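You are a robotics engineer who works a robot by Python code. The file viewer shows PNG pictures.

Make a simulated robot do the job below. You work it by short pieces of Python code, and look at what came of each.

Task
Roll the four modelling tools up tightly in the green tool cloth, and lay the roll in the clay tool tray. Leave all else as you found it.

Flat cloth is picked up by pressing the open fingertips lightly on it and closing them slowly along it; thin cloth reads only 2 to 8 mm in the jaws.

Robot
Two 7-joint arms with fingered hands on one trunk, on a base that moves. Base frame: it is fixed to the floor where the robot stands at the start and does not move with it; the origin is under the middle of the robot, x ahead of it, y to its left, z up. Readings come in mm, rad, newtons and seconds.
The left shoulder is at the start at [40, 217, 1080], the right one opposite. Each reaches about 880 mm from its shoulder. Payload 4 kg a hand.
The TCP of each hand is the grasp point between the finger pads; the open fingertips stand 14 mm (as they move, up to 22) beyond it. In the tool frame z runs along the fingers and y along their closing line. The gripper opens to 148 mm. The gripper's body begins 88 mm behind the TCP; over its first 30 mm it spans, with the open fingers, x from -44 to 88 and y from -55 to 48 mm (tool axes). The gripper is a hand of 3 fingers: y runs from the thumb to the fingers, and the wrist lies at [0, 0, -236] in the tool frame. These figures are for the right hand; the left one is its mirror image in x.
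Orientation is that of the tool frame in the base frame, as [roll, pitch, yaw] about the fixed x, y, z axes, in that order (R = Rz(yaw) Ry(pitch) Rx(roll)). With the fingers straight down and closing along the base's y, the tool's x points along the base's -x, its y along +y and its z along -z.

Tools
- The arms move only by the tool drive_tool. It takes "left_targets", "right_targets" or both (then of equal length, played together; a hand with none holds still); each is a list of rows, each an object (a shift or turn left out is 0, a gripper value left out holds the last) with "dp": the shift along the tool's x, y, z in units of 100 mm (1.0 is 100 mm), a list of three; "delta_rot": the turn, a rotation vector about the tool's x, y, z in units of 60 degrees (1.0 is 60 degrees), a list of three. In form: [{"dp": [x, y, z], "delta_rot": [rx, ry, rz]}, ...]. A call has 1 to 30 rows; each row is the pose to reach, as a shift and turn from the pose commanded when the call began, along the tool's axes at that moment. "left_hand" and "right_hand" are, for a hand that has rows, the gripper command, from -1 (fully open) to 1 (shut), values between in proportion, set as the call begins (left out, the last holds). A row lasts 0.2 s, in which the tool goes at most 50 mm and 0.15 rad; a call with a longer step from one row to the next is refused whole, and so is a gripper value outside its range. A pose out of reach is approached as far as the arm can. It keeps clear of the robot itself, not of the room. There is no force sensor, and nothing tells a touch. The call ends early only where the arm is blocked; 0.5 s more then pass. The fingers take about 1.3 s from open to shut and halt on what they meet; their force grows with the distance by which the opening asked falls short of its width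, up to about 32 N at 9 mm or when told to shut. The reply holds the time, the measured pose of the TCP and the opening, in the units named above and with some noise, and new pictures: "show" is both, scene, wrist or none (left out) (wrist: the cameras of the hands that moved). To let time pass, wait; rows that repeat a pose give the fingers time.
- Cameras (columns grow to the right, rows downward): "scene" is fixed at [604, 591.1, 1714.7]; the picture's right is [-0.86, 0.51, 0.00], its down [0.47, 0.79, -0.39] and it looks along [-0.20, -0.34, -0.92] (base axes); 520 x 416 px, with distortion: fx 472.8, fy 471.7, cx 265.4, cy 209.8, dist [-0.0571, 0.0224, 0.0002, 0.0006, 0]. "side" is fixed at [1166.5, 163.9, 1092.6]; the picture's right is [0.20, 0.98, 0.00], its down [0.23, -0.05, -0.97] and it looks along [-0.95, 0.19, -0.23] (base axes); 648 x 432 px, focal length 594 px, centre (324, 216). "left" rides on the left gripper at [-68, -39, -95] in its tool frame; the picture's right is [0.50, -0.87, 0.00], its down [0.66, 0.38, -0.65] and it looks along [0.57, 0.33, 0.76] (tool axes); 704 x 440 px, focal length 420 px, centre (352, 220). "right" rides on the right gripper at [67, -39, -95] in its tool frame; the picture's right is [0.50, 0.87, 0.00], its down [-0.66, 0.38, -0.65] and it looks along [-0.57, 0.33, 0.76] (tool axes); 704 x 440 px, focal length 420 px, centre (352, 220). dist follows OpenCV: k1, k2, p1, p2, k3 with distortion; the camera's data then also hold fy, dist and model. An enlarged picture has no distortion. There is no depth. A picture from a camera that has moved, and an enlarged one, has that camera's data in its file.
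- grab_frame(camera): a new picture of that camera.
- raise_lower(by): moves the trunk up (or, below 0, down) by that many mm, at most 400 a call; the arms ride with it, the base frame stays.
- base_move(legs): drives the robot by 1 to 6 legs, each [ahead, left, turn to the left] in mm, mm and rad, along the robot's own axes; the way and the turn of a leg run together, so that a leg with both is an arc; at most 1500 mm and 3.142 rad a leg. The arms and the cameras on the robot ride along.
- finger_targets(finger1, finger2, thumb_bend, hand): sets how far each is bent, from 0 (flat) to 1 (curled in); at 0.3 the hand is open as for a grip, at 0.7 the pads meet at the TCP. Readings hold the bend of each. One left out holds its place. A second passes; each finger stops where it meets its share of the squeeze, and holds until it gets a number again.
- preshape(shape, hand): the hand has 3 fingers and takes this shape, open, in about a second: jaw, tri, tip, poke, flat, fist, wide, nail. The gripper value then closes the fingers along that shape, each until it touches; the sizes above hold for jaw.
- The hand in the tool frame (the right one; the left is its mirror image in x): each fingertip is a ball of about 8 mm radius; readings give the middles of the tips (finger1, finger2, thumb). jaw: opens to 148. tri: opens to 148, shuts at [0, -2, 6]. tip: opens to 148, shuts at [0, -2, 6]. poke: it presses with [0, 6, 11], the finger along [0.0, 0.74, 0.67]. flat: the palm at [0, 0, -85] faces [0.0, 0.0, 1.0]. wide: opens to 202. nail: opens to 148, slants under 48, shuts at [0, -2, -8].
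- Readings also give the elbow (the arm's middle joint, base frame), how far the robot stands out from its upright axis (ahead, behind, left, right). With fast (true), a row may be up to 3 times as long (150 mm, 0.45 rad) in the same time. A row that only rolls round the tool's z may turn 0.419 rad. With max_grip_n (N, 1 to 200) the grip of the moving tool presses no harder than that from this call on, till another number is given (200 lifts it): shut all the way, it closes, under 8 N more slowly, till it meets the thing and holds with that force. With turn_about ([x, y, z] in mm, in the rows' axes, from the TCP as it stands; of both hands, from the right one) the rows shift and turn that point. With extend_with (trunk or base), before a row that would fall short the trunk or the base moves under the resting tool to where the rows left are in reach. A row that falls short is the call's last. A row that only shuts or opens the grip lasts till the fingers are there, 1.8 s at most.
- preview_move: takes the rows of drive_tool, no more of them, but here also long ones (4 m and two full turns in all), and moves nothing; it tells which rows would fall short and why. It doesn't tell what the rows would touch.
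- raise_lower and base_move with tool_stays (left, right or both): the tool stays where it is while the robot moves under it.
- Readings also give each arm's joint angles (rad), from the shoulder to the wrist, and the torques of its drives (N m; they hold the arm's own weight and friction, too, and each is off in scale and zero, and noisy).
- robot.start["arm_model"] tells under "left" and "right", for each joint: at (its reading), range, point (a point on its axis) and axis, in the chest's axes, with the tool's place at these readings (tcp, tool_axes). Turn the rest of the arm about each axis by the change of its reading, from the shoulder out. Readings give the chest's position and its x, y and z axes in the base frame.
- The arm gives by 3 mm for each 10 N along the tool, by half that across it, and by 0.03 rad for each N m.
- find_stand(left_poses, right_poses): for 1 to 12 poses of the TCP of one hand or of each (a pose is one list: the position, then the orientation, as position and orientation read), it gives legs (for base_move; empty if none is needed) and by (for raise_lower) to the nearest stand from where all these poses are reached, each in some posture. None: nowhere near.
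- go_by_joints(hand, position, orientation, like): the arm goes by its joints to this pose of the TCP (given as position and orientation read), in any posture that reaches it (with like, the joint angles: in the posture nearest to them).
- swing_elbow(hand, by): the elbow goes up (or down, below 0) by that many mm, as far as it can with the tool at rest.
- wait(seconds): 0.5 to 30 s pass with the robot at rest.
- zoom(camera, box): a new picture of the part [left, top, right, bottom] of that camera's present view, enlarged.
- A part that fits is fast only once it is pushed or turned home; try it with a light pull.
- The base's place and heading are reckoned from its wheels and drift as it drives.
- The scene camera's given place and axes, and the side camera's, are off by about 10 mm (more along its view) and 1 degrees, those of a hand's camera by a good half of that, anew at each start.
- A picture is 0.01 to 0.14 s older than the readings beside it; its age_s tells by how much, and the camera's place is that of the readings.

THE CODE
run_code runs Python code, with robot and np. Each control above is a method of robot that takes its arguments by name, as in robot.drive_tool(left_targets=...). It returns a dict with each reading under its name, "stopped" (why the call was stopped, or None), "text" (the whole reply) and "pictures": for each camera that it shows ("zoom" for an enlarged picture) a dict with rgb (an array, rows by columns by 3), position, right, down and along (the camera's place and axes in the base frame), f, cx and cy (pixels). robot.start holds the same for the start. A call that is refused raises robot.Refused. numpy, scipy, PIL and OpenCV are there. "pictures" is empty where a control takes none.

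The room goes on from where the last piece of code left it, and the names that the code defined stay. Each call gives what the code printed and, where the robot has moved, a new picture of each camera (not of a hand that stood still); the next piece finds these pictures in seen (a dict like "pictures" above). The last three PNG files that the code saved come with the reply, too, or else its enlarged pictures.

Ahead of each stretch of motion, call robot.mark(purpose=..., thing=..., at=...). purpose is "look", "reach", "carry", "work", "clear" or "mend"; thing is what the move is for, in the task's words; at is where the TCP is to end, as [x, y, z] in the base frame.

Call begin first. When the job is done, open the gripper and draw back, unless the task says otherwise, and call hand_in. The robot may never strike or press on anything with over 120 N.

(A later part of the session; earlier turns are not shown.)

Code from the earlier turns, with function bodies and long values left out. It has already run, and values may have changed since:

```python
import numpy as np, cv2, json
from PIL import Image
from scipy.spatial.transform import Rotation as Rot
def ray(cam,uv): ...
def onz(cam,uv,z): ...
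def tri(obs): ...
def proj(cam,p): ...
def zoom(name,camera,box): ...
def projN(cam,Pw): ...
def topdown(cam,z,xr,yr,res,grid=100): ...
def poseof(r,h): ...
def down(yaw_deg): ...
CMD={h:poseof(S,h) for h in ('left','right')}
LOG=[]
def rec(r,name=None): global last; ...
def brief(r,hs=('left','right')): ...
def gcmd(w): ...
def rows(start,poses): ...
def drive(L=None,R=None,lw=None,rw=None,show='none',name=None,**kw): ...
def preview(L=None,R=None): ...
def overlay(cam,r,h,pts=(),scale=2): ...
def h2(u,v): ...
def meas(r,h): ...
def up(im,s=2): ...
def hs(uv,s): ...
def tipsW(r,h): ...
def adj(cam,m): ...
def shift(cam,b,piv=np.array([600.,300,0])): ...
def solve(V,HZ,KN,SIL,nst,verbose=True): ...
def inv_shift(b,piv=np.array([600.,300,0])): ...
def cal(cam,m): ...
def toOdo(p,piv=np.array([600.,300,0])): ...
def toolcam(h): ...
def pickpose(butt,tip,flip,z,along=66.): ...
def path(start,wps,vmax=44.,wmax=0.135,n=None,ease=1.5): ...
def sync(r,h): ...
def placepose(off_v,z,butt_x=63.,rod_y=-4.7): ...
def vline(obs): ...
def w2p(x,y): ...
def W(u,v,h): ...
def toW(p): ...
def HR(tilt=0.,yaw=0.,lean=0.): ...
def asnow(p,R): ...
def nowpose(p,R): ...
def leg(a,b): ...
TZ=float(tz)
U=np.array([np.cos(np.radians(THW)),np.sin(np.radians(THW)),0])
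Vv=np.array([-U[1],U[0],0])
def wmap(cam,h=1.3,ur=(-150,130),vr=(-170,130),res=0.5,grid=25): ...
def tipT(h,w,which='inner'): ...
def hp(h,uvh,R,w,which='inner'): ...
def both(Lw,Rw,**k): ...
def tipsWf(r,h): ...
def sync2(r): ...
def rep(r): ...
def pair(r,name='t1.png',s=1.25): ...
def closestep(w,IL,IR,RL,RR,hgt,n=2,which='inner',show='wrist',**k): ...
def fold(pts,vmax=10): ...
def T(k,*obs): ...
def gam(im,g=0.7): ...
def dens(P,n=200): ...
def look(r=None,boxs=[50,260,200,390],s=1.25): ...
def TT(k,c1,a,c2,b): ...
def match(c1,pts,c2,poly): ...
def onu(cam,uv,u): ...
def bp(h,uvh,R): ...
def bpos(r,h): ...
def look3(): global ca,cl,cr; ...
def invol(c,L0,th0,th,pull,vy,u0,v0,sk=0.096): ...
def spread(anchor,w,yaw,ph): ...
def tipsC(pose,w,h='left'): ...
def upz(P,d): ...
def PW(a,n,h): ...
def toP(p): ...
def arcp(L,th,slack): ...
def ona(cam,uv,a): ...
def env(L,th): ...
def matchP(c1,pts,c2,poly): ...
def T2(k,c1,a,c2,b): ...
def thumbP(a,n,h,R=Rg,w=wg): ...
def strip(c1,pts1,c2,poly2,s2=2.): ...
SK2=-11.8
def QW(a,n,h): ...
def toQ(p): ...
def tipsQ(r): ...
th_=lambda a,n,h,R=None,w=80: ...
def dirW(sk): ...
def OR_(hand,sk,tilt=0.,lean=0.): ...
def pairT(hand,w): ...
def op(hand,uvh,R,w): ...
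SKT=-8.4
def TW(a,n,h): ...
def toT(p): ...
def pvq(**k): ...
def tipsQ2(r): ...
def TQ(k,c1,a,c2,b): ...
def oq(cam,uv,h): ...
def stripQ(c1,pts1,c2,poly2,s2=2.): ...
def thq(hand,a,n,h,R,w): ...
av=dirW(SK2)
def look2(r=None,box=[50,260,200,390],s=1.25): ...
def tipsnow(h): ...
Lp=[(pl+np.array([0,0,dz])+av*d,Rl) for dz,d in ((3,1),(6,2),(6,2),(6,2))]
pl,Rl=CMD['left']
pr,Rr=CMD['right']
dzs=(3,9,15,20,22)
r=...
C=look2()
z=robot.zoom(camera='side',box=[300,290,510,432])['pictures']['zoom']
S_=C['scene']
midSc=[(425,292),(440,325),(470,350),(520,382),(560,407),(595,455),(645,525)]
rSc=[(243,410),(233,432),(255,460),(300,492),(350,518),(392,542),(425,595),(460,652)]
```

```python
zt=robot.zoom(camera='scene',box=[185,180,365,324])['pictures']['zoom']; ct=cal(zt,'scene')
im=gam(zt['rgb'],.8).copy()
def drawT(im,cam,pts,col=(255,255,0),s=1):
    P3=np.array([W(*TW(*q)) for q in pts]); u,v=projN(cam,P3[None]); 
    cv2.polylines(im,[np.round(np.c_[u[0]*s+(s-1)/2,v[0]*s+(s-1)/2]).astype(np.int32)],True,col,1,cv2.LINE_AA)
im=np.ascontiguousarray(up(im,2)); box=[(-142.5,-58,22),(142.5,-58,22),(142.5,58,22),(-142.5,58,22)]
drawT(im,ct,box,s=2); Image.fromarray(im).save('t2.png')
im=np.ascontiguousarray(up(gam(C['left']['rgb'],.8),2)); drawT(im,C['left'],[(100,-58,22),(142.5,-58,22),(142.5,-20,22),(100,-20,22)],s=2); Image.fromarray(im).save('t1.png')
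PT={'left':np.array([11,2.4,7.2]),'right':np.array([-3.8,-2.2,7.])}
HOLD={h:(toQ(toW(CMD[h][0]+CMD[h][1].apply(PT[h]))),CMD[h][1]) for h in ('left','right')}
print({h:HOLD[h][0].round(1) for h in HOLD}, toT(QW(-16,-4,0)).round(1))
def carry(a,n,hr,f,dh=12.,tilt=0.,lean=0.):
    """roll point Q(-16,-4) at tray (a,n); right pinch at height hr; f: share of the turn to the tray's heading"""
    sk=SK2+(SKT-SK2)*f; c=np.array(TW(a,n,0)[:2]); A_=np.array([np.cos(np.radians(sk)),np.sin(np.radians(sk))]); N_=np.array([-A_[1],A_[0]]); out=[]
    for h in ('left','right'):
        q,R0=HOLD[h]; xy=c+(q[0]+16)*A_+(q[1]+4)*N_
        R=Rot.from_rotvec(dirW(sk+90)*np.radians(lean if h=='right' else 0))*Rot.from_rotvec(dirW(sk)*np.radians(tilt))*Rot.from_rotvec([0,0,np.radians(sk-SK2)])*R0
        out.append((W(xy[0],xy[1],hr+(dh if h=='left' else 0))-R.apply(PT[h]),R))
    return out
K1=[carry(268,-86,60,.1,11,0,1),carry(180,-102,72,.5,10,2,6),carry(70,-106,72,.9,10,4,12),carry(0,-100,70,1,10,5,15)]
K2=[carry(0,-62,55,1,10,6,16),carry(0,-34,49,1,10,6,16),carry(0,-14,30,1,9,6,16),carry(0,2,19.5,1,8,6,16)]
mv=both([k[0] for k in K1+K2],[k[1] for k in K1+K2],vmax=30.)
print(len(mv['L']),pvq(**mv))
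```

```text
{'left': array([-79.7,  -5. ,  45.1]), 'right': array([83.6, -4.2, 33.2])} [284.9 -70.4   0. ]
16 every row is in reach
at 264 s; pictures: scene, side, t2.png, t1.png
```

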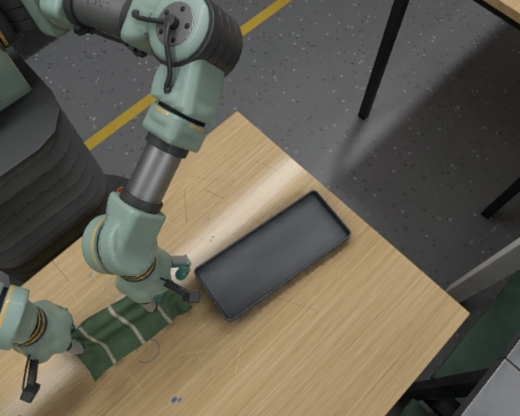

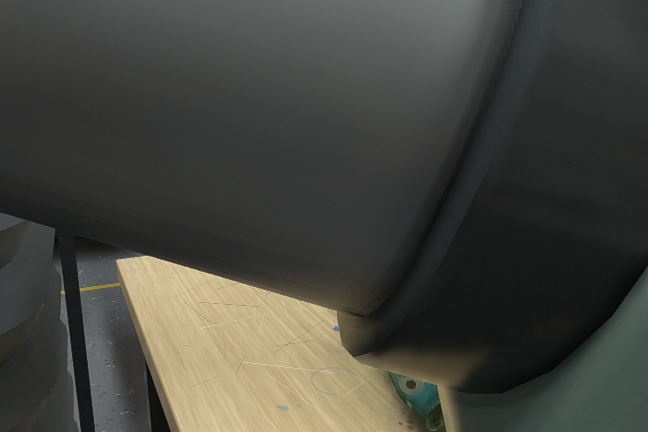

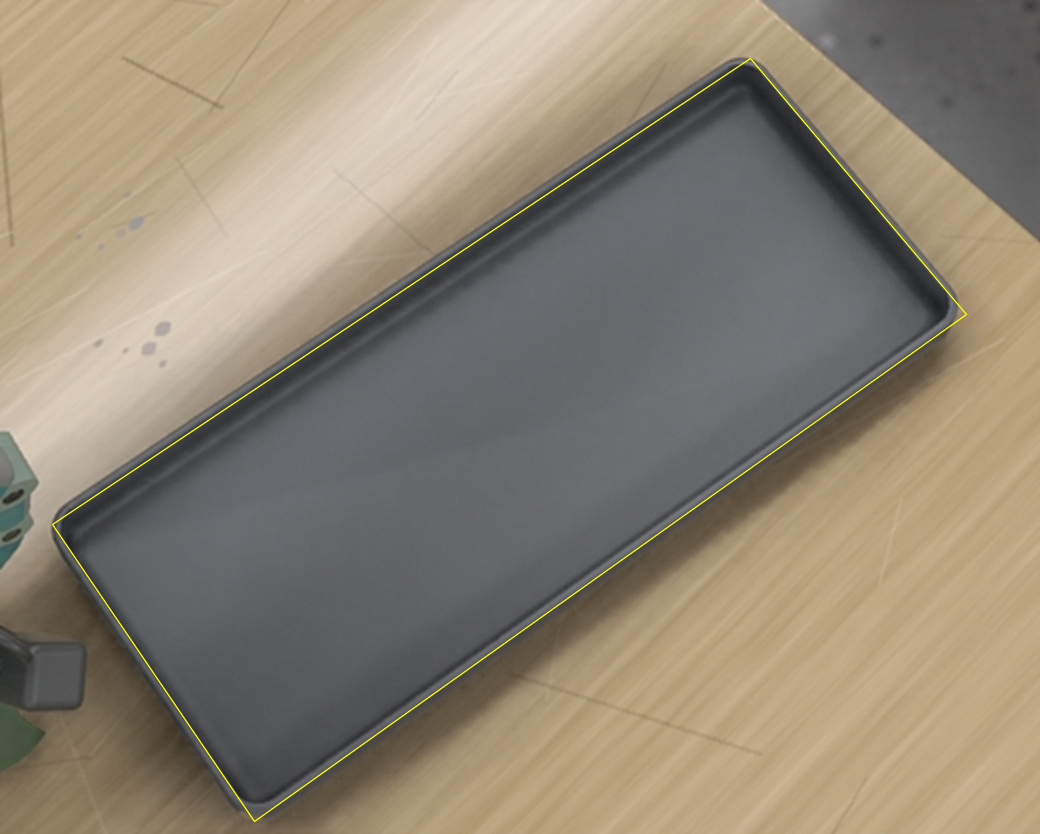

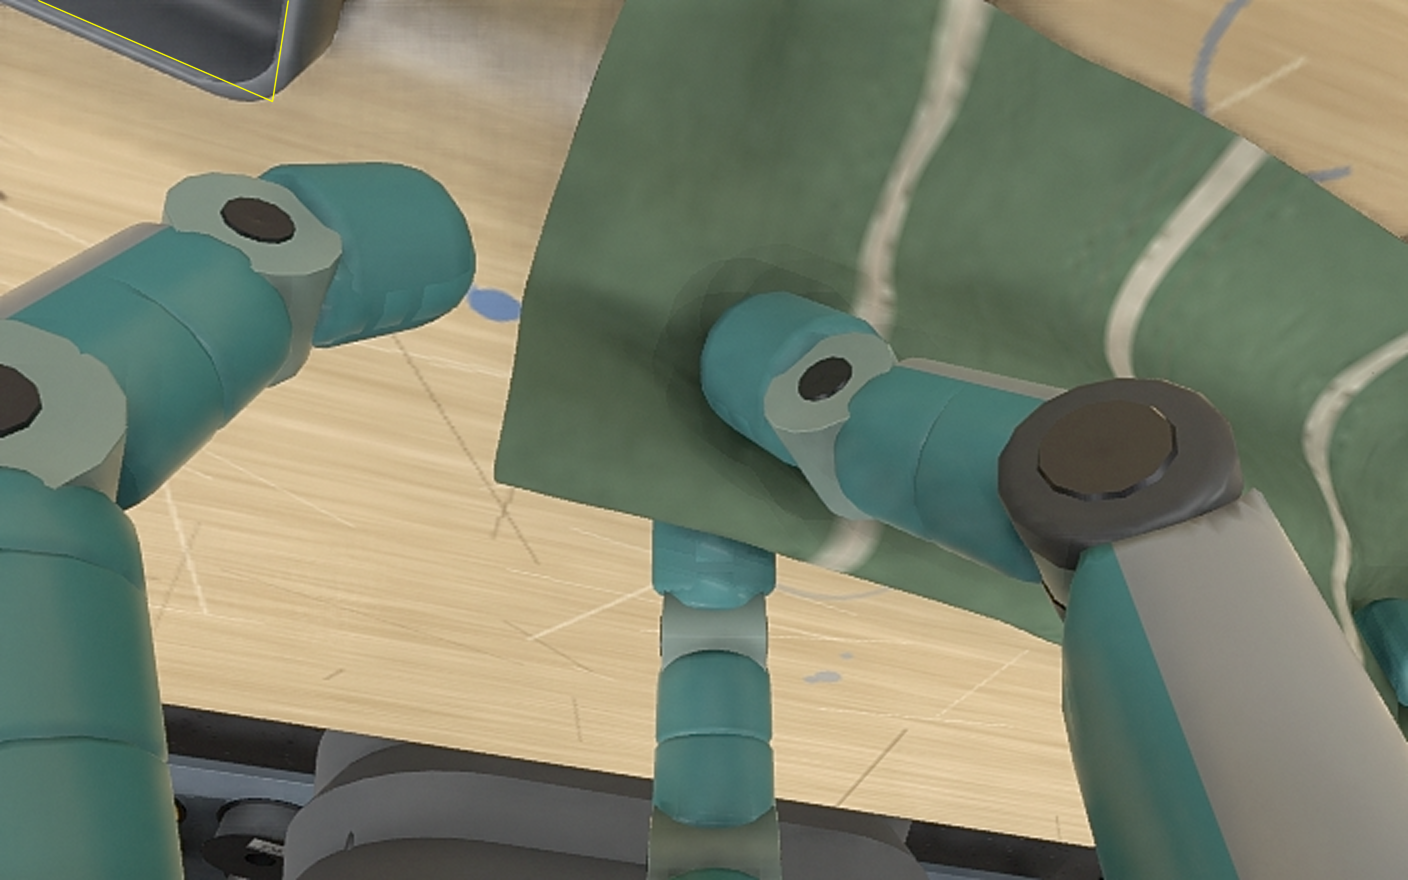

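```python
K1=[carry(270,-88,60,.1,11,0,1),carry(190,-108,72,.5,10,2,6),carry(70,-112,72,.9,10,4,12),carry(0,-104,71,1,10,5,15)]
mv=both([k[0] for k in K1],[k[1] for k in K1],vmax=30.,ease=2.5)
print(len(mv['L']),pvq(**mv))
r=drive(show='wrist',name='carry to tray',**mv)
def tipsT2(r): return {h:[toT(t).round(1).tolist() for t in tipsWf(r,h)] for h in ('left','right')}
print(tipsT2(r),r['left_grip_width'],r['right_grip_width'])
C=look2(r,box=[150,150,380,334])
z=robot.zoom(camera='side',box=[250,200,460,340])['pictures']['zoom']; Image.fromarray(up(gam(z['rgb'],.8),2)).save('t3.png')
```

```text
13 every row is in reach
{'left': [[-116.1, -97.8, 82.2], [-60.9, -109.2, 80.8], [-69.9, -93.6, 84.6]], 'right': [[110.4, -104.1, 65.9], [96.8, -111.2, 69.7], [98.8, -95.6, 70.7]]} 31.5 0.3
at 268 s; pictures: scene, right, left, side, t1.png, t2.png, t3.png
```

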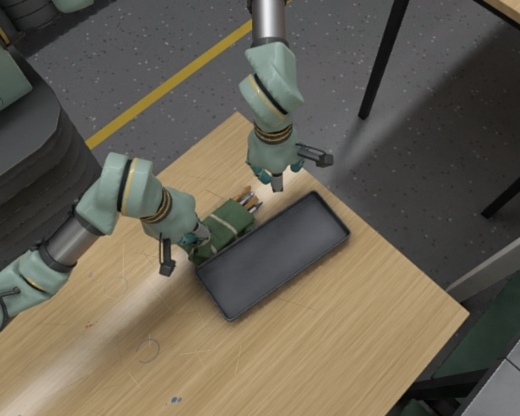

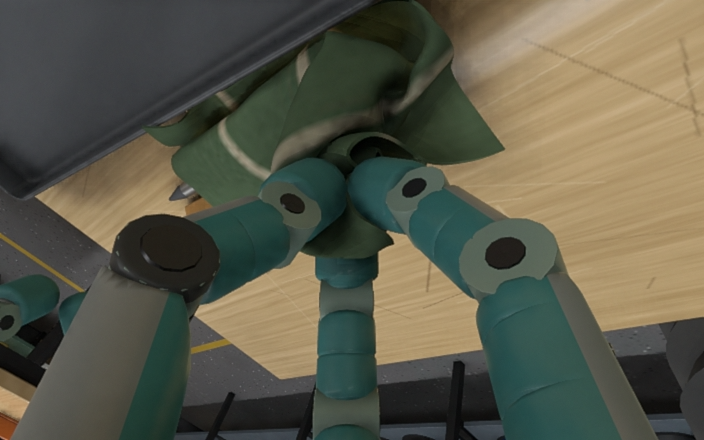

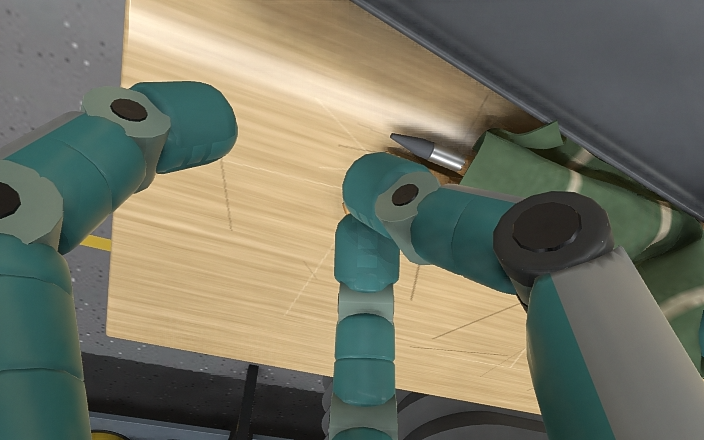

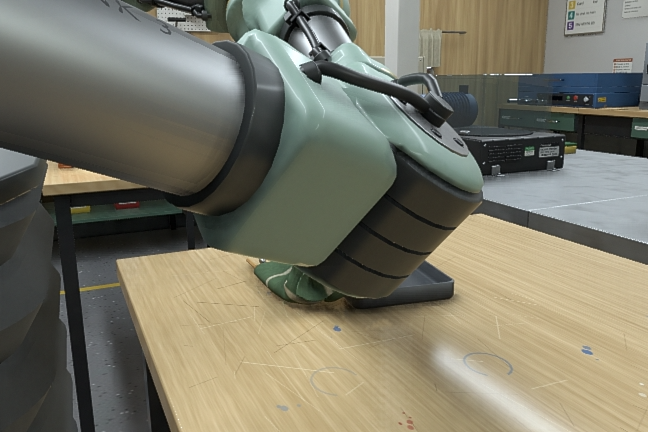

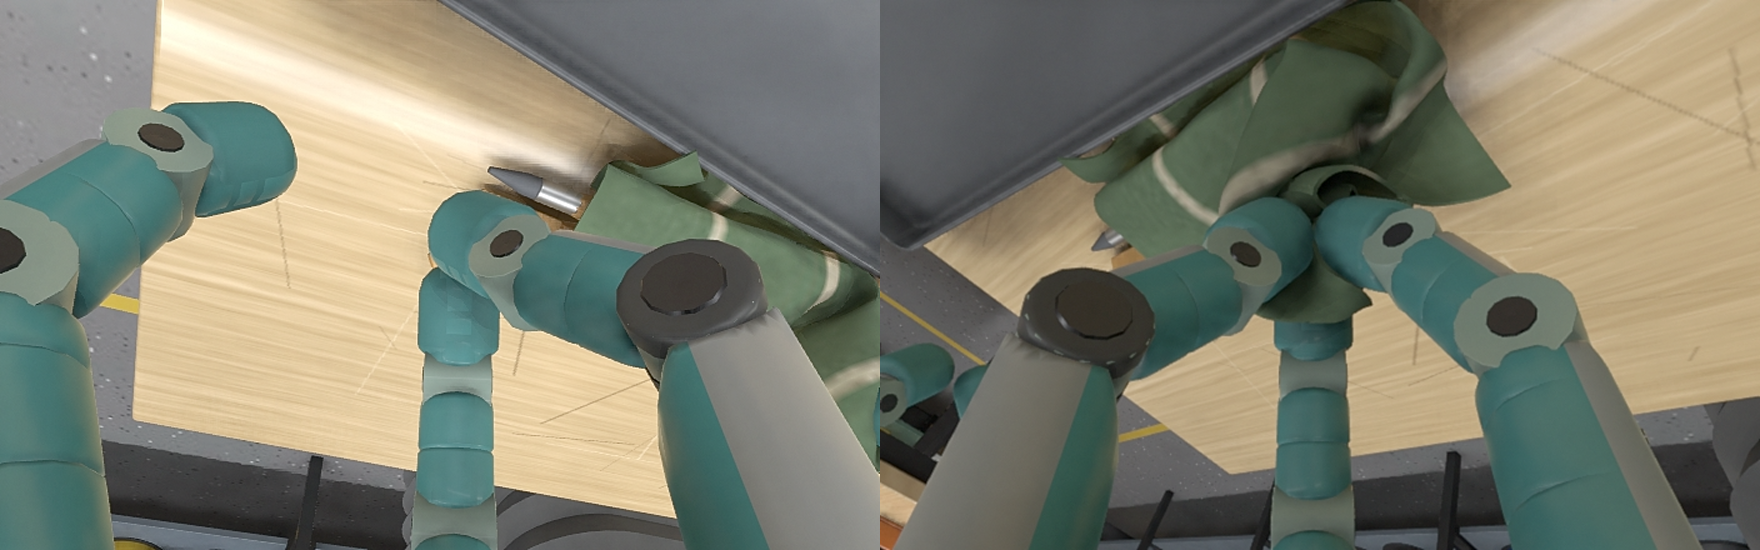

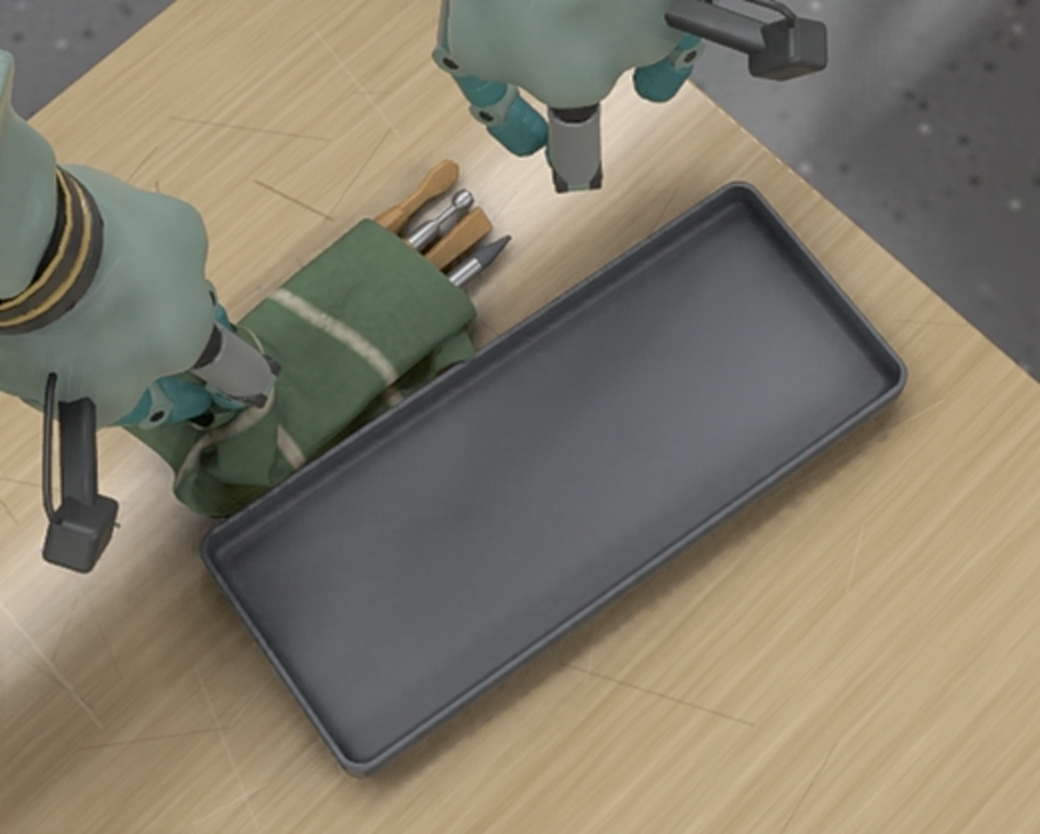

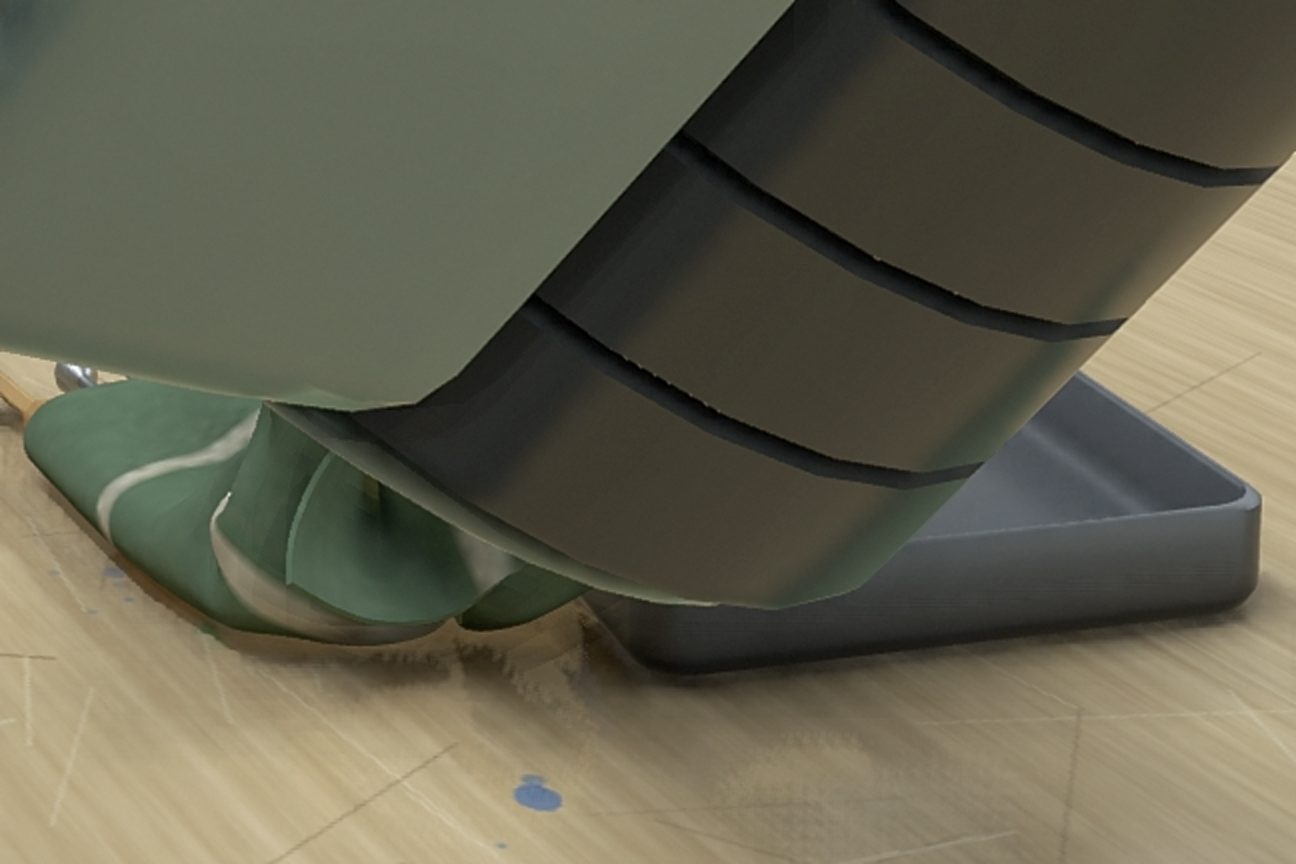

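```python
z=robot.zoom(camera='side',box=[235,245,355,325])['pictures']['zoom']; cd=cal(z,'side'); Image.fromarray(up(gam(z['rgb'],.7),2)).save('t3.png')
z=robot.zoom(camera='scene',box=[170,175,290,271])['pictures']['zoom']; ca=cal(z,'scene'); Image.fromarray(up(gam(z['rgb'],.7),2)).save('t2.png')
z=robot.zoom(camera='right',box=[120,0,540,262])['pictures']['zoom']; cr=cal(z,'right'); Image.fromarray(up(gam(z['rgb'],.6),2)).save('t1.png')
```

```text
at 268 s; pictures: t3.png, t2.png, t1.png
```

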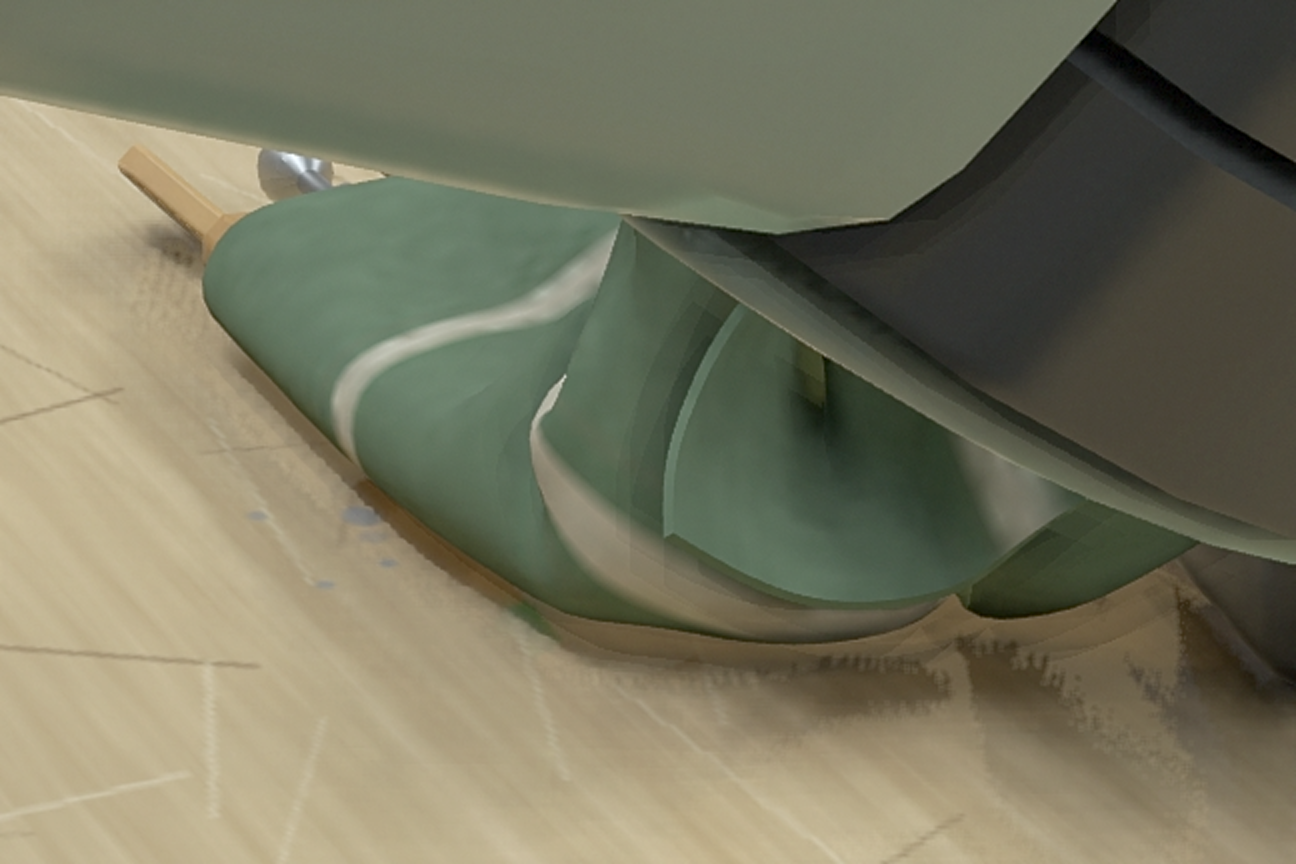

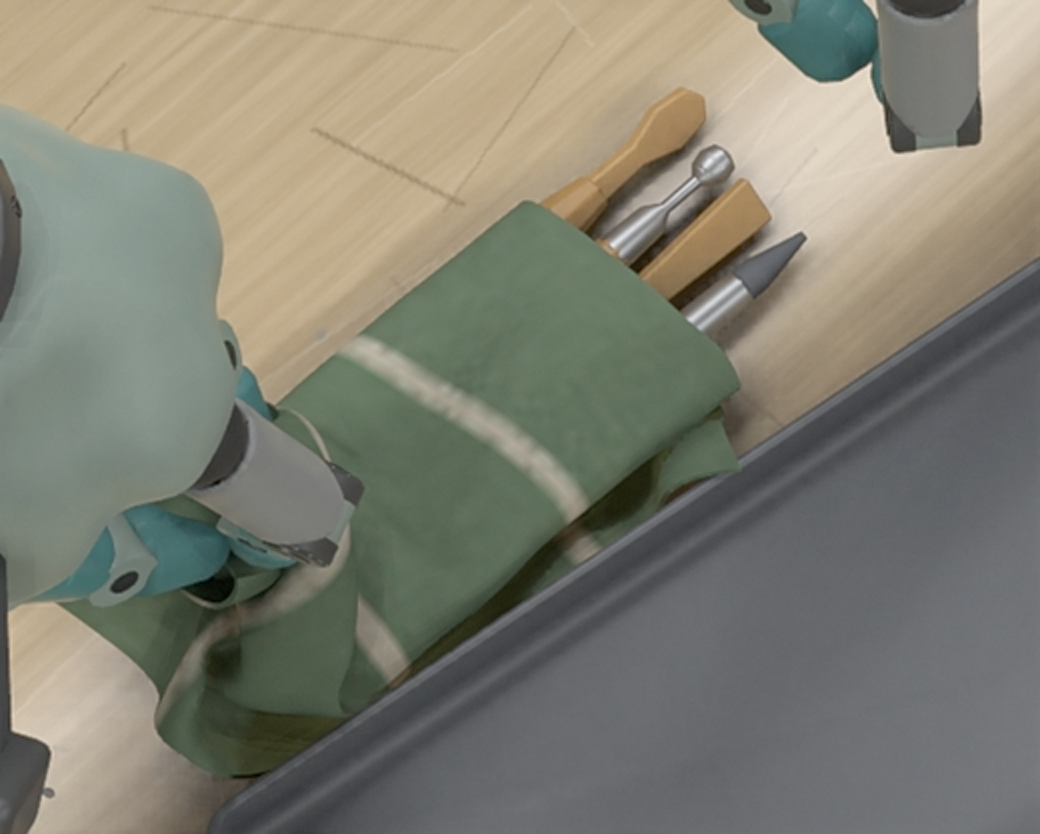

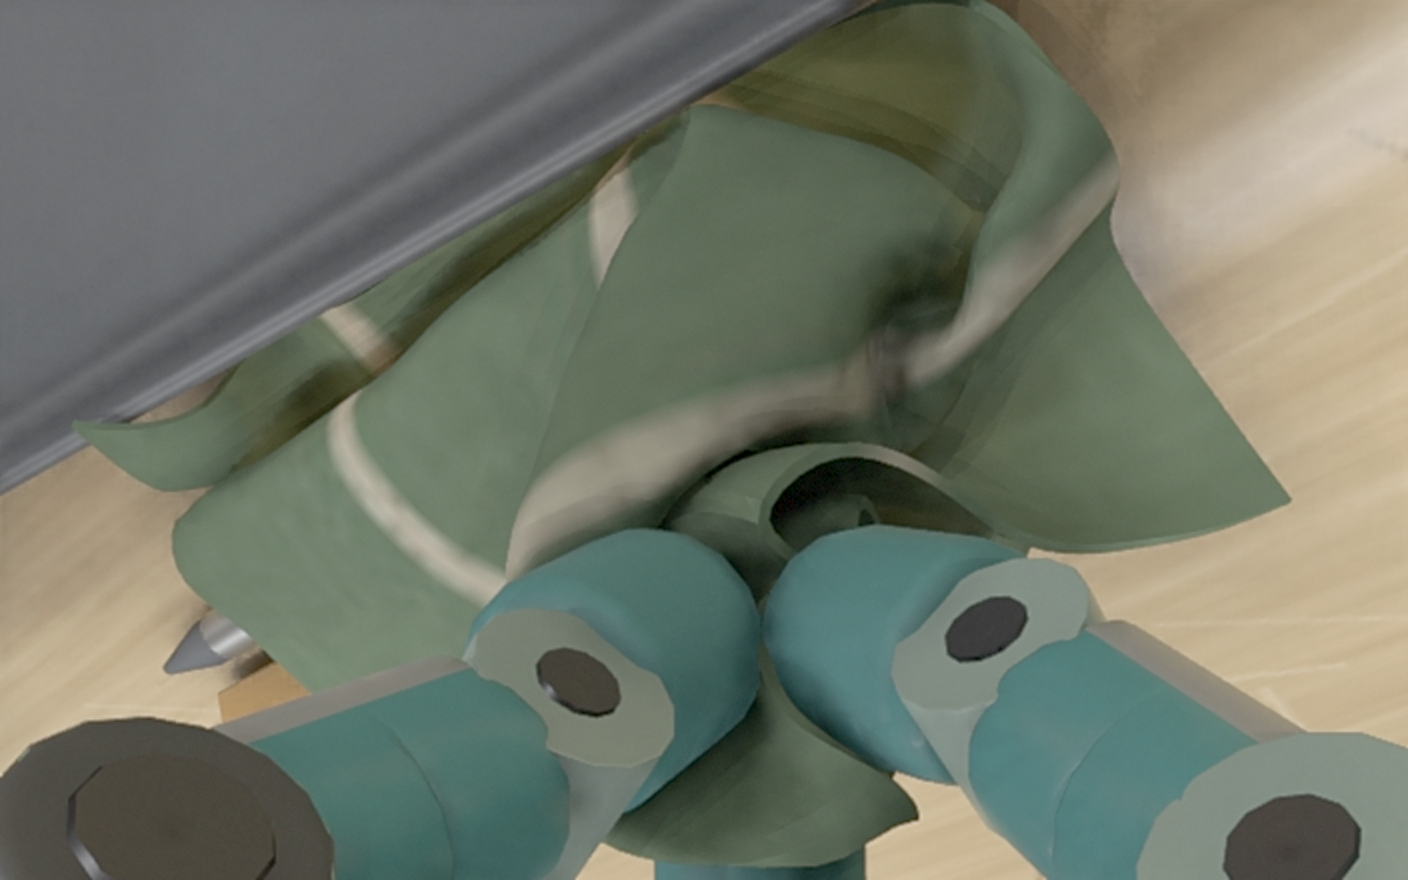

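```python
def ow(cam,uv,h): return toW(onz(cam,uv,TZ+h)).round(1).tolist()
for k,q,hh in (('green tip',(697,97),8),('green neck',(590,192),8),('red ball',(714,165),8),('red ferrule',(615,250),8),('yellow tip',(758,200),8),('yellow at cloth',(660,282),8),('blue tip',(805,237),8),('blue at cloth',(697,322),8),
               ('cloth front left',(525,203),12),('cloth rear left',(738,385),14),('L stripe front',(345,350),12),('L stripe rear',(578,508),14),('mid stripe rear',(400,668),14),('hem left',(737,467),20)):
    print(k,ow(ca,h2(*q),hh))
print('right pinch',toW(CMD['right'][0]+CMD['right'][1].apply(PT['right'])).round(1))
```

```text
green tip [-344.1, -37.4, 8.0]
green neck [-309.4, -36.9, 8.0]
red ball [-334.8, -21.8, 8.0]
red ferrule [-303.5, -22.0, 8.0]
yellow tip [-336.0, -8.2, 8.0]
yellow at cloth [-305.5, -8.9, 8.0]
blue tip [-337.3, 6.1, 8.0]
blue at cloth [-304.7, 4.2, 8.0]
cloth front left [-295.6, -43.7, 12.0]
cloth rear left [-299.1, 23.8, 14.0]
L stripe front [-241.4, -45.1, 12.0]
L stripe rear [-253.0, 20.4, 14.0]
mid stripe rear [-199.6, 20.7, 14.0]
hem left [-283.7, 39.8, 20.0]
right pinch [-193.7  -17.6   71. ]
at 268 s; pictures: none, as the robot has not moved
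```

```python
for i,(nm,rr) in enumerate(LOG):
    if 'left_position' not in rr or rr['time_s']<95 or rr['time_s']>215: continue
    s=f"{i} {rr['time_s']} {nm}: "
    for h in ('left','right'):
        p,R=meas(rr,h); z=R.apply([0,0,-1.]); y=R.apply([0,-1.,0])
        s+=f" | {h[0]} {bpos(rr,h).round(0).tolist()} w{rr[h+'_grip_width']:.0f} t{np.degrees(np.arctan2(-z@Vv,z[2])):.0f} l{np.degrees(np.arctan2(z@U,z[2])):.0f} y{np.degrees(np.arctan2(-(y@U),y@Vv)):.0f}"
    print(s, list(rr['pictures'].keys()))
```

```text
42 101.3 closeL2:  | l [-62.0, 82.0, 10.0] w0 t10 l-0 y0 | r [56.0, 66.0, 33.0] w0 t12 l0 y0 ['left']
43 102.2 easeL2:  | l [-63.0, 81.0, 10.0] w0 t10 l-0 y0 | r [56.0, 67.0, 33.0] w0 t12 l0 y0 ['left']
44 106.4 liftL2:  | l [-62.0, 79.0, 18.0] w0 t10 l-0 y0 | r [57.0, 67.0, 33.0] w0 t12 l0 y0 ['left']
45 114.9 liftL3:  | l [-61.0, 70.0, 35.0] w0 t12 l0 y0 | r [57.0, 67.0, 33.0] w0 t12 l0 y0 ['left']
46 117.2 foldA:  | l [-80.0, 35.0, 63.0] w0 t18 l-0 y-0 | r [65.0, 33.0, 61.0] w0 t18 l-0 y0 ['right', 'left']
47 120.2 foldB:  | l [-79.0, -21.0, 37.0] w0 t31 l0 y-0 | r [66.0, -23.0, 39.0] w0 t31 l0 y0 ['right', 'left']
48 122.2 foldC:  | l [-80.0, -45.0, 21.0] w0 t35 l0 y0 | r [62.0, -37.0, 19.0] w0 t35 l0 y-0 ['right', 'left']
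49 124.9 unfold:  | l [-79.0, 40.0, 60.0] w0 t14 l-0 y0 | r [64.0, 38.0, 58.0] w0 t14 l-0 y-0 ['right', 'left']
50 127.2 prepush:  | l [-78.0, 40.0, 60.0] w0 t15 l-0 y0 | r [14.0, -54.0, 18.0] w48 t28 l-0 y-3 ['right']
51 129.0 push1:  | l [-78.0, 40.0, 60.0] w0 t14 l-0 y0 | r [15.0, -21.0, 19.0] w48 t28 l-0 y-3 ['right']
52 130.6 None:  | l [-78.0, 40.0, 60.0] w0 t14 l-0 y0 | r [17.0, -26.0, 32.0] w48 t24 l2 y-4 []
53 132.6 astride:  | l [-78.0, 40.0, 60.0] w0 t14 l-0 y0 | r [14.0, 17.0, 26.0] w25 t-0 l12 y-6 ['right']
54 133.6 bite:  | l [-78.0, 40.0, 60.0] w0 t14 l-0 y0 | r [14.0, 17.0, 27.0] w5 t0 l12 y-6 ['right']
55 135.7 liftedge:  | l [-78.0, 40.0, 60.0] w0 t14 l-0 y0 | r [20.0, 26.0, 53.0] w0 t4 l10 y-5 ['right']
56 145.6 astride2:  | l [-78.0, 40.0, 60.0] w0 t14 l-0 y0 | r [65.0, -8.0, 28.0] w22 t-3 l0 y-25 ['right']
57 147.0 bite2:  | l [-78.0, 40.0, 60.0] w0 t14 l-0 y0 | r [65.0, -8.0, 27.0] w0 t-3 l0 y-25 ['right']
58 149.3 liftcorner:  | l [-78.0, 40.0, 60.0] w0 t14 l-0 y0 | r [96.0, 26.0, 50.0] w0 t6 l18 y-6 ['right']
59 150.8 taut:  | l [-76.0, 28.0, 72.0] w0 t14 l0 y-3 | r [99.0, 16.0, 63.0] w0 t10 l12 y-6 ['right', 'left']
60 152.1 sling1:  | l [-74.0, 24.0, 87.0] w0 t14 l-0 y-5 | r [101.0, 12.0, 68.0] w0 t10 l14 y-7 ['right', 'left']
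61 153.4 sling2:  | l [-74.0, 23.0, 101.0] w0 t14 l-2 y-5 | r [100.0, 10.0, 73.0] w0 t10 l16 y-8 ['right', 'left']
62 155.2 sling3:  | l [-75.0, 3.0, 115.0] w0 t14 l-2 y-6 | r [97.0, -13.0, 81.0] w0 t13 l16 y-9 ['right', 'left']
63 157.6 swing1:  | l [-81.0, -81.0, 70.0] w0 t17 l-2 y-6 | r [93.0, -64.0, 51.0] w0 t20 l8 y-9 ['right', 'left']
64 160.6 prepush:  | l [10.0, -78.0, 55.0] w48 t32 l0 y-7 | r [103.0, 10.0, 67.0] w0 t6 l14 y-7 ['right', 'left']
65 163.5 push2a:  | l [30.0, -28.0, 20.0] w52 t35 l-3 y-6 | r [103.0, 15.0, 61.0] w0 t6 l14 y-7 ['right', 'left']
66 164.6 None:  | l [28.0, -49.0, 23.0] w52 t35 l-3 y-6 | r [104.0, 16.0, 61.0] w0 t6 l14 y-7 []
67 167.5 prespread:  | l [15.0, -61.0, 11.0] w23 t5 l-1 y52 | r [102.0, 15.0, 60.0] w0 t6 l14 y-7 ['left']
68 168.2 None:  | l [17.0, -63.0, 11.0] w23 t8 l-1 y52 | r [102.0, 15.0, 61.0] w0 t6 l14 y-7 []
69 169.3 spread1:  | l [17.0, -51.0, 9.0] w44 t5 l-1 y52 | r [102.0, 18.0, 55.0] w0 t6 l14 y-7 ['right', 'left']
70 170.9 spread2:  | l [19.0, -39.0, 12.0] w71 t3 l-0 y52 | r [100.0, 14.0, 45.0] w0 t8 l14 y-9 ['right', 'left']
71 172.5 None:  | l [17.0, -51.0, 34.0] w68 t3 l-0 y52 | r [101.0, 14.0, 45.0] w0 t8 l14 y-9 []
72 175.5 laycorner:  | l [-89.0, -95.0, 36.0] w44 t5 l-0 y-8 | r [106.0, -4.0, 28.0] w0 t33 l17 y-21 ['right', 'left']
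73 177.0 None:  | l [-90.0, -95.0, 37.0] w44 t5 l-0 y-8 | r [104.0, -41.0, 21.0] w16 t25 l11 y-16 []
74 178.6 hoverT:  | l [-90.0, -95.0, 37.0] w44 t5 l-0 y-8 | r [65.0, -126.0, 35.0] w45 t5 l0 y-14 ['right']
75 182.6 iron1:  | l [-90.0, -95.0, 37.0] w44 t5 l-0 y-8 | r [65.0, -125.0, 28.0] w46 t5 l-0 y-14 ['right']
76 184.2 pressT:  | l [-90.0, -101.0, 9.0] w45 t5 l0 y-7 | r [59.0, -131.0, 9.0] w45 t5 l-1 y-13 ['right', 'left']
77 186.4 closeT:  | l [-72.0, -111.0, 9.0] w0 t5 l0 y-7 | r [37.0, -138.0, 9.0] w0 t5 l-1 y-13 ['right', 'left']
78 188.0 easeT:  | l [-73.0, -111.0, 11.0] w0 t5 l0 y-7 | r [37.0, -138.0, 9.0] w0 t5 l-1 y-13 ['right', 'left']
79 193.3 tailup:  | l [-54.0, -19.0, 106.0] w0 t-0 l-5 y-7 | r [55.0, -32.0, 116.0] w0 t0 l5 y-8 ['right', 'left']
80 200.2 tailover:  | l [-40.0, 77.0, 30.0] w0 t-27 l-5 y-11 | r [73.0, 77.0, 29.0] w0 t-27 l5 y-7 ['right', 'left']
at 268 s; pictures: none, as the robot has not moved
```

```python
def rp(u,v,h,sk,tilt,lean):
    R=Rot.from_rotvec(dirW(sk+90)*np.radians(lean))*Rot.from_rotvec(dirW(sk)*np.radians(tilt))*Rot.from_rotvec([0,0,np.radians(sk-SK2)])*HOLD['right'][1]
    return W(u,v,h)-R.apply(PT['right']),R
Rw=[rp(-165,-20,70,-7,4,12)+(20.,),rp(-138,-24,55,-5,3,8)+(20.,),rp(-117,-28,32,-4,1,3)+(20.,),rp(-98,-31,17,-3,0,0)+(20.,),rp(-30,-35,15,-1,0,0),rp(30,-19,15,0,0,0),rp(117,-15,14,0,0,0)]
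RLp=OR_('left',0,0,-22)
Lw=[hp('left',(-300,-10,85),OR_('left',-4,2,-10),72,'outer'),hp('left',(-165,-15,60),RLp,72,'outer')]
mv=both(Lw,Rw,vmax=24.,ease=2.)
print(len(mv['L']),pvq(**mv))
for a,b in zip(mv['L'],mv['R']): print(toW(a[0]).round(0),toW(b[0]).round(0))
```

```text
17 every row is in reach
[-359.   12.   90.] [-183.  -19.   77.]
[-347.    9.   92.] [-168.  -20.   76.]
[-332.    4.   94.] [-149.  -22.   73.]
[-317.    0.   96.] [-133.  -25.   62.]
[-301.   -4.   97.] [-120.  -27.   47.]
[-285.   -7.   98.] [-106.  -29.   33.]
[-269.  -11.   98.] [-89. -32.  24.]
[-254.  -14.   99.] [-66. -34.  23.]
[-238.  -17.   98.] [-42. -35.  22.]
[-222.  -18.   97.] [-18. -34.  22.]
[-206.  -19.   96.] [  4. -28.  22.]
[-190.  -19.   94.] [ 27. -20.  22.]
[-174.  -19.   92.] [ 50. -17.  22.]
[-158.  -18.   89.] [ 74. -15.  22.]
[-142.  -17.   86.] [ 98. -14.  21.]
[-130.  -15.   83.] [115. -15.  21.]
[-126.  -15.   82.] [121. -15.  21.]
at 268 s; pictures: scene, side
```

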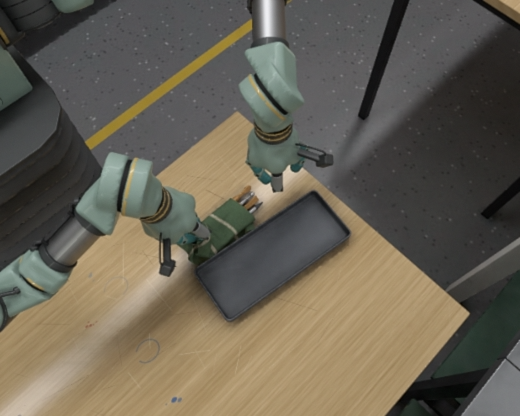

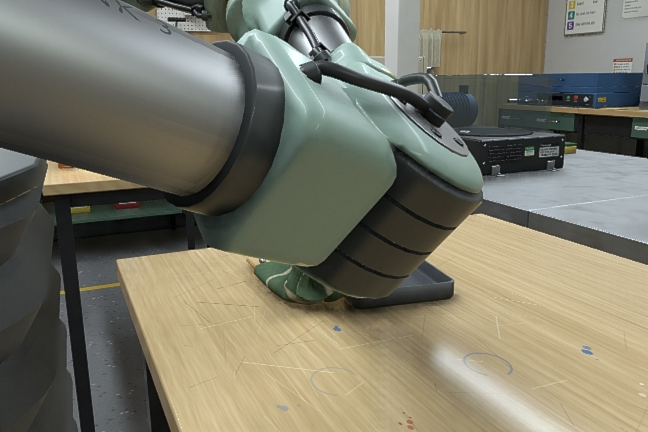

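```python
robot.mark(purpose='mend',thing='green tool cloth with the four tools',at=[float(x) for x in mv['R'][-1][0]])
r=drive(lw=72,show='wrist',name='drag back',**mv)
print({h:tipsWf(r,h).round(1).tolist() for h in ('left','right')},r['left_grip_width'],r['right_grip_width'])
C=look2(r,box=[40,245,240,405])
```

```text
{'left': [[-164.8, -17.1, 60.0], [-103.1, -55.1, 85.0], [-103.4, 21.1, 84.4]], 'right': [[129.7, -15.3, 12.7], [115.6, -22.3, 13.5], [117.3, -6.7, 13.6]]} 71.8 0.3
at 273 s; pictures: scene, right, left, side, t1.png, t2.png
```

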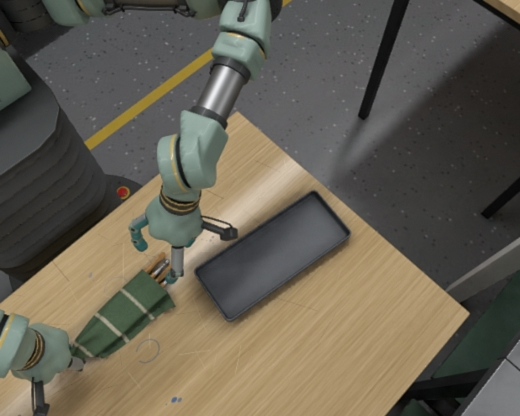

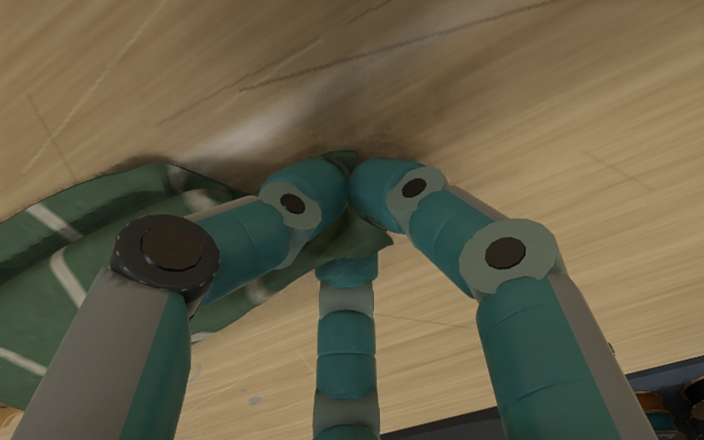

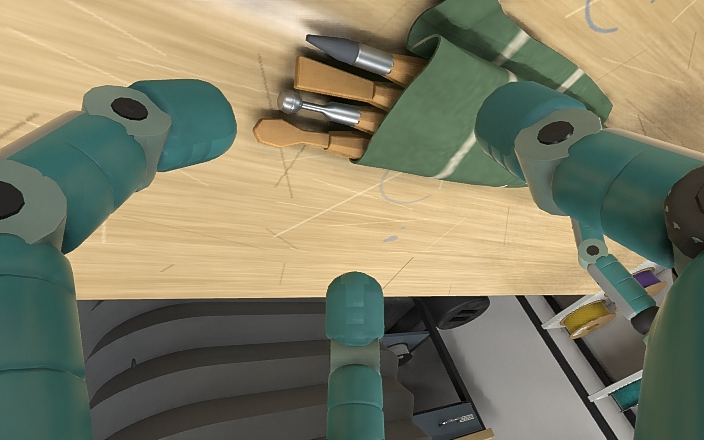

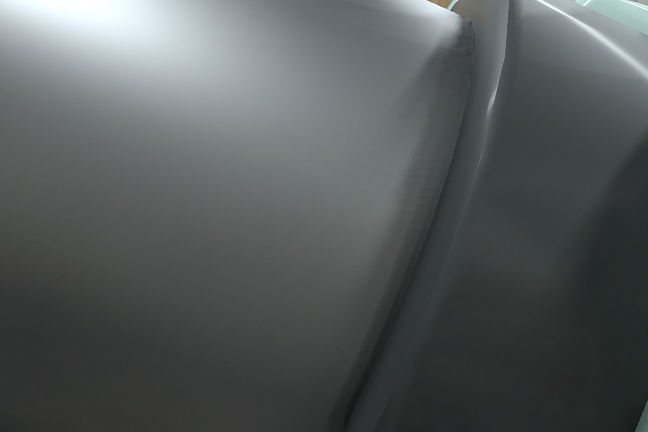

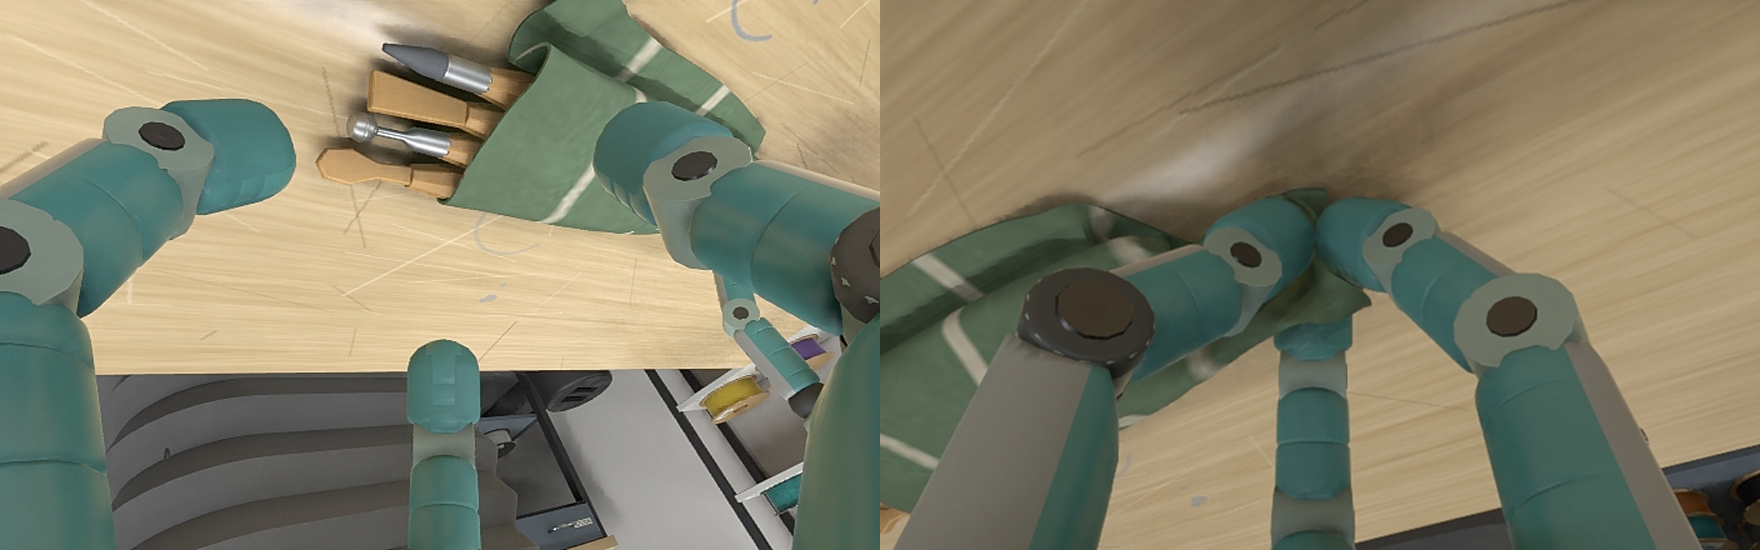

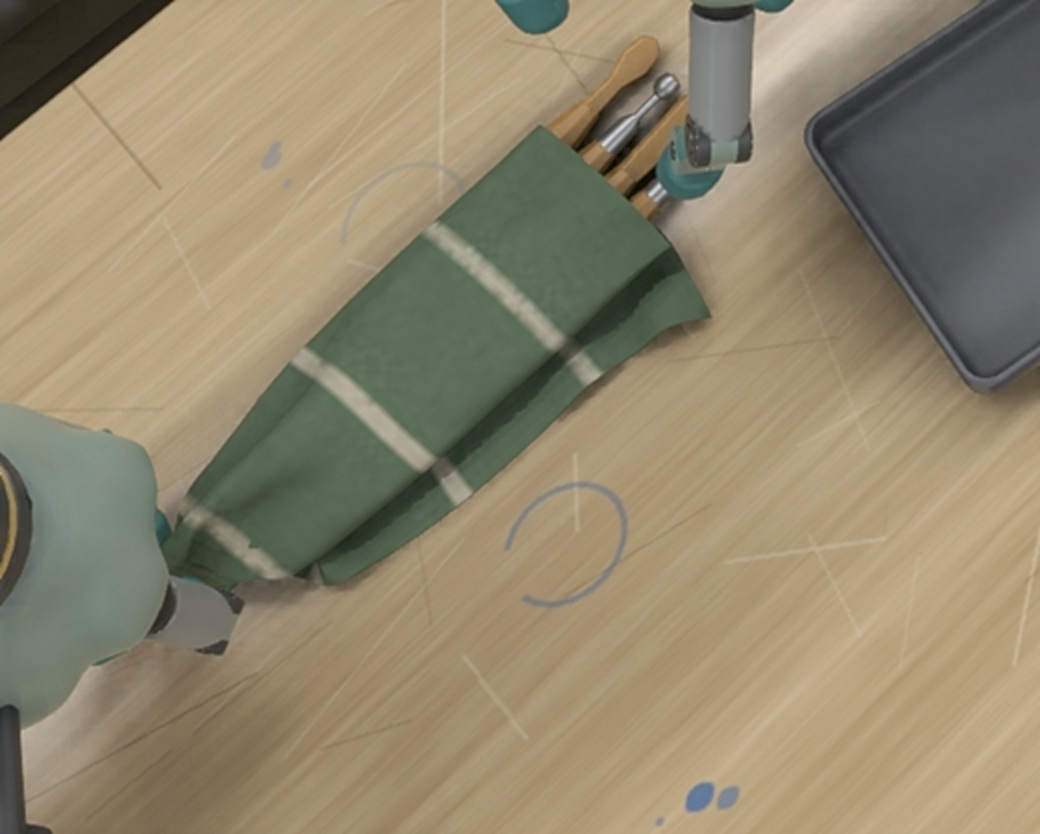

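```python
z=robot.zoom(camera='left',box=[240,0,560,200])['pictures']['zoom']; cl=cal(z,'left'); Image.fromarray(up(gam(z['rgb'],.7),2)).save('t1.png')
z=robot.zoom(camera='right',box=[0,120,420,382])['pictures']['zoom']; cr=cal(z,'right'); Image.fromarray(up(gam(z['rgb'],.55),2)).save('t3.png')
Image.fromarray(wmap(C['scene'],h=10,ur=(-175,150),vr=(-100,80),res=0.3)).save('t2.png')
```

```text
at 273 s; pictures: t1.png, t3.png, t2.png
```

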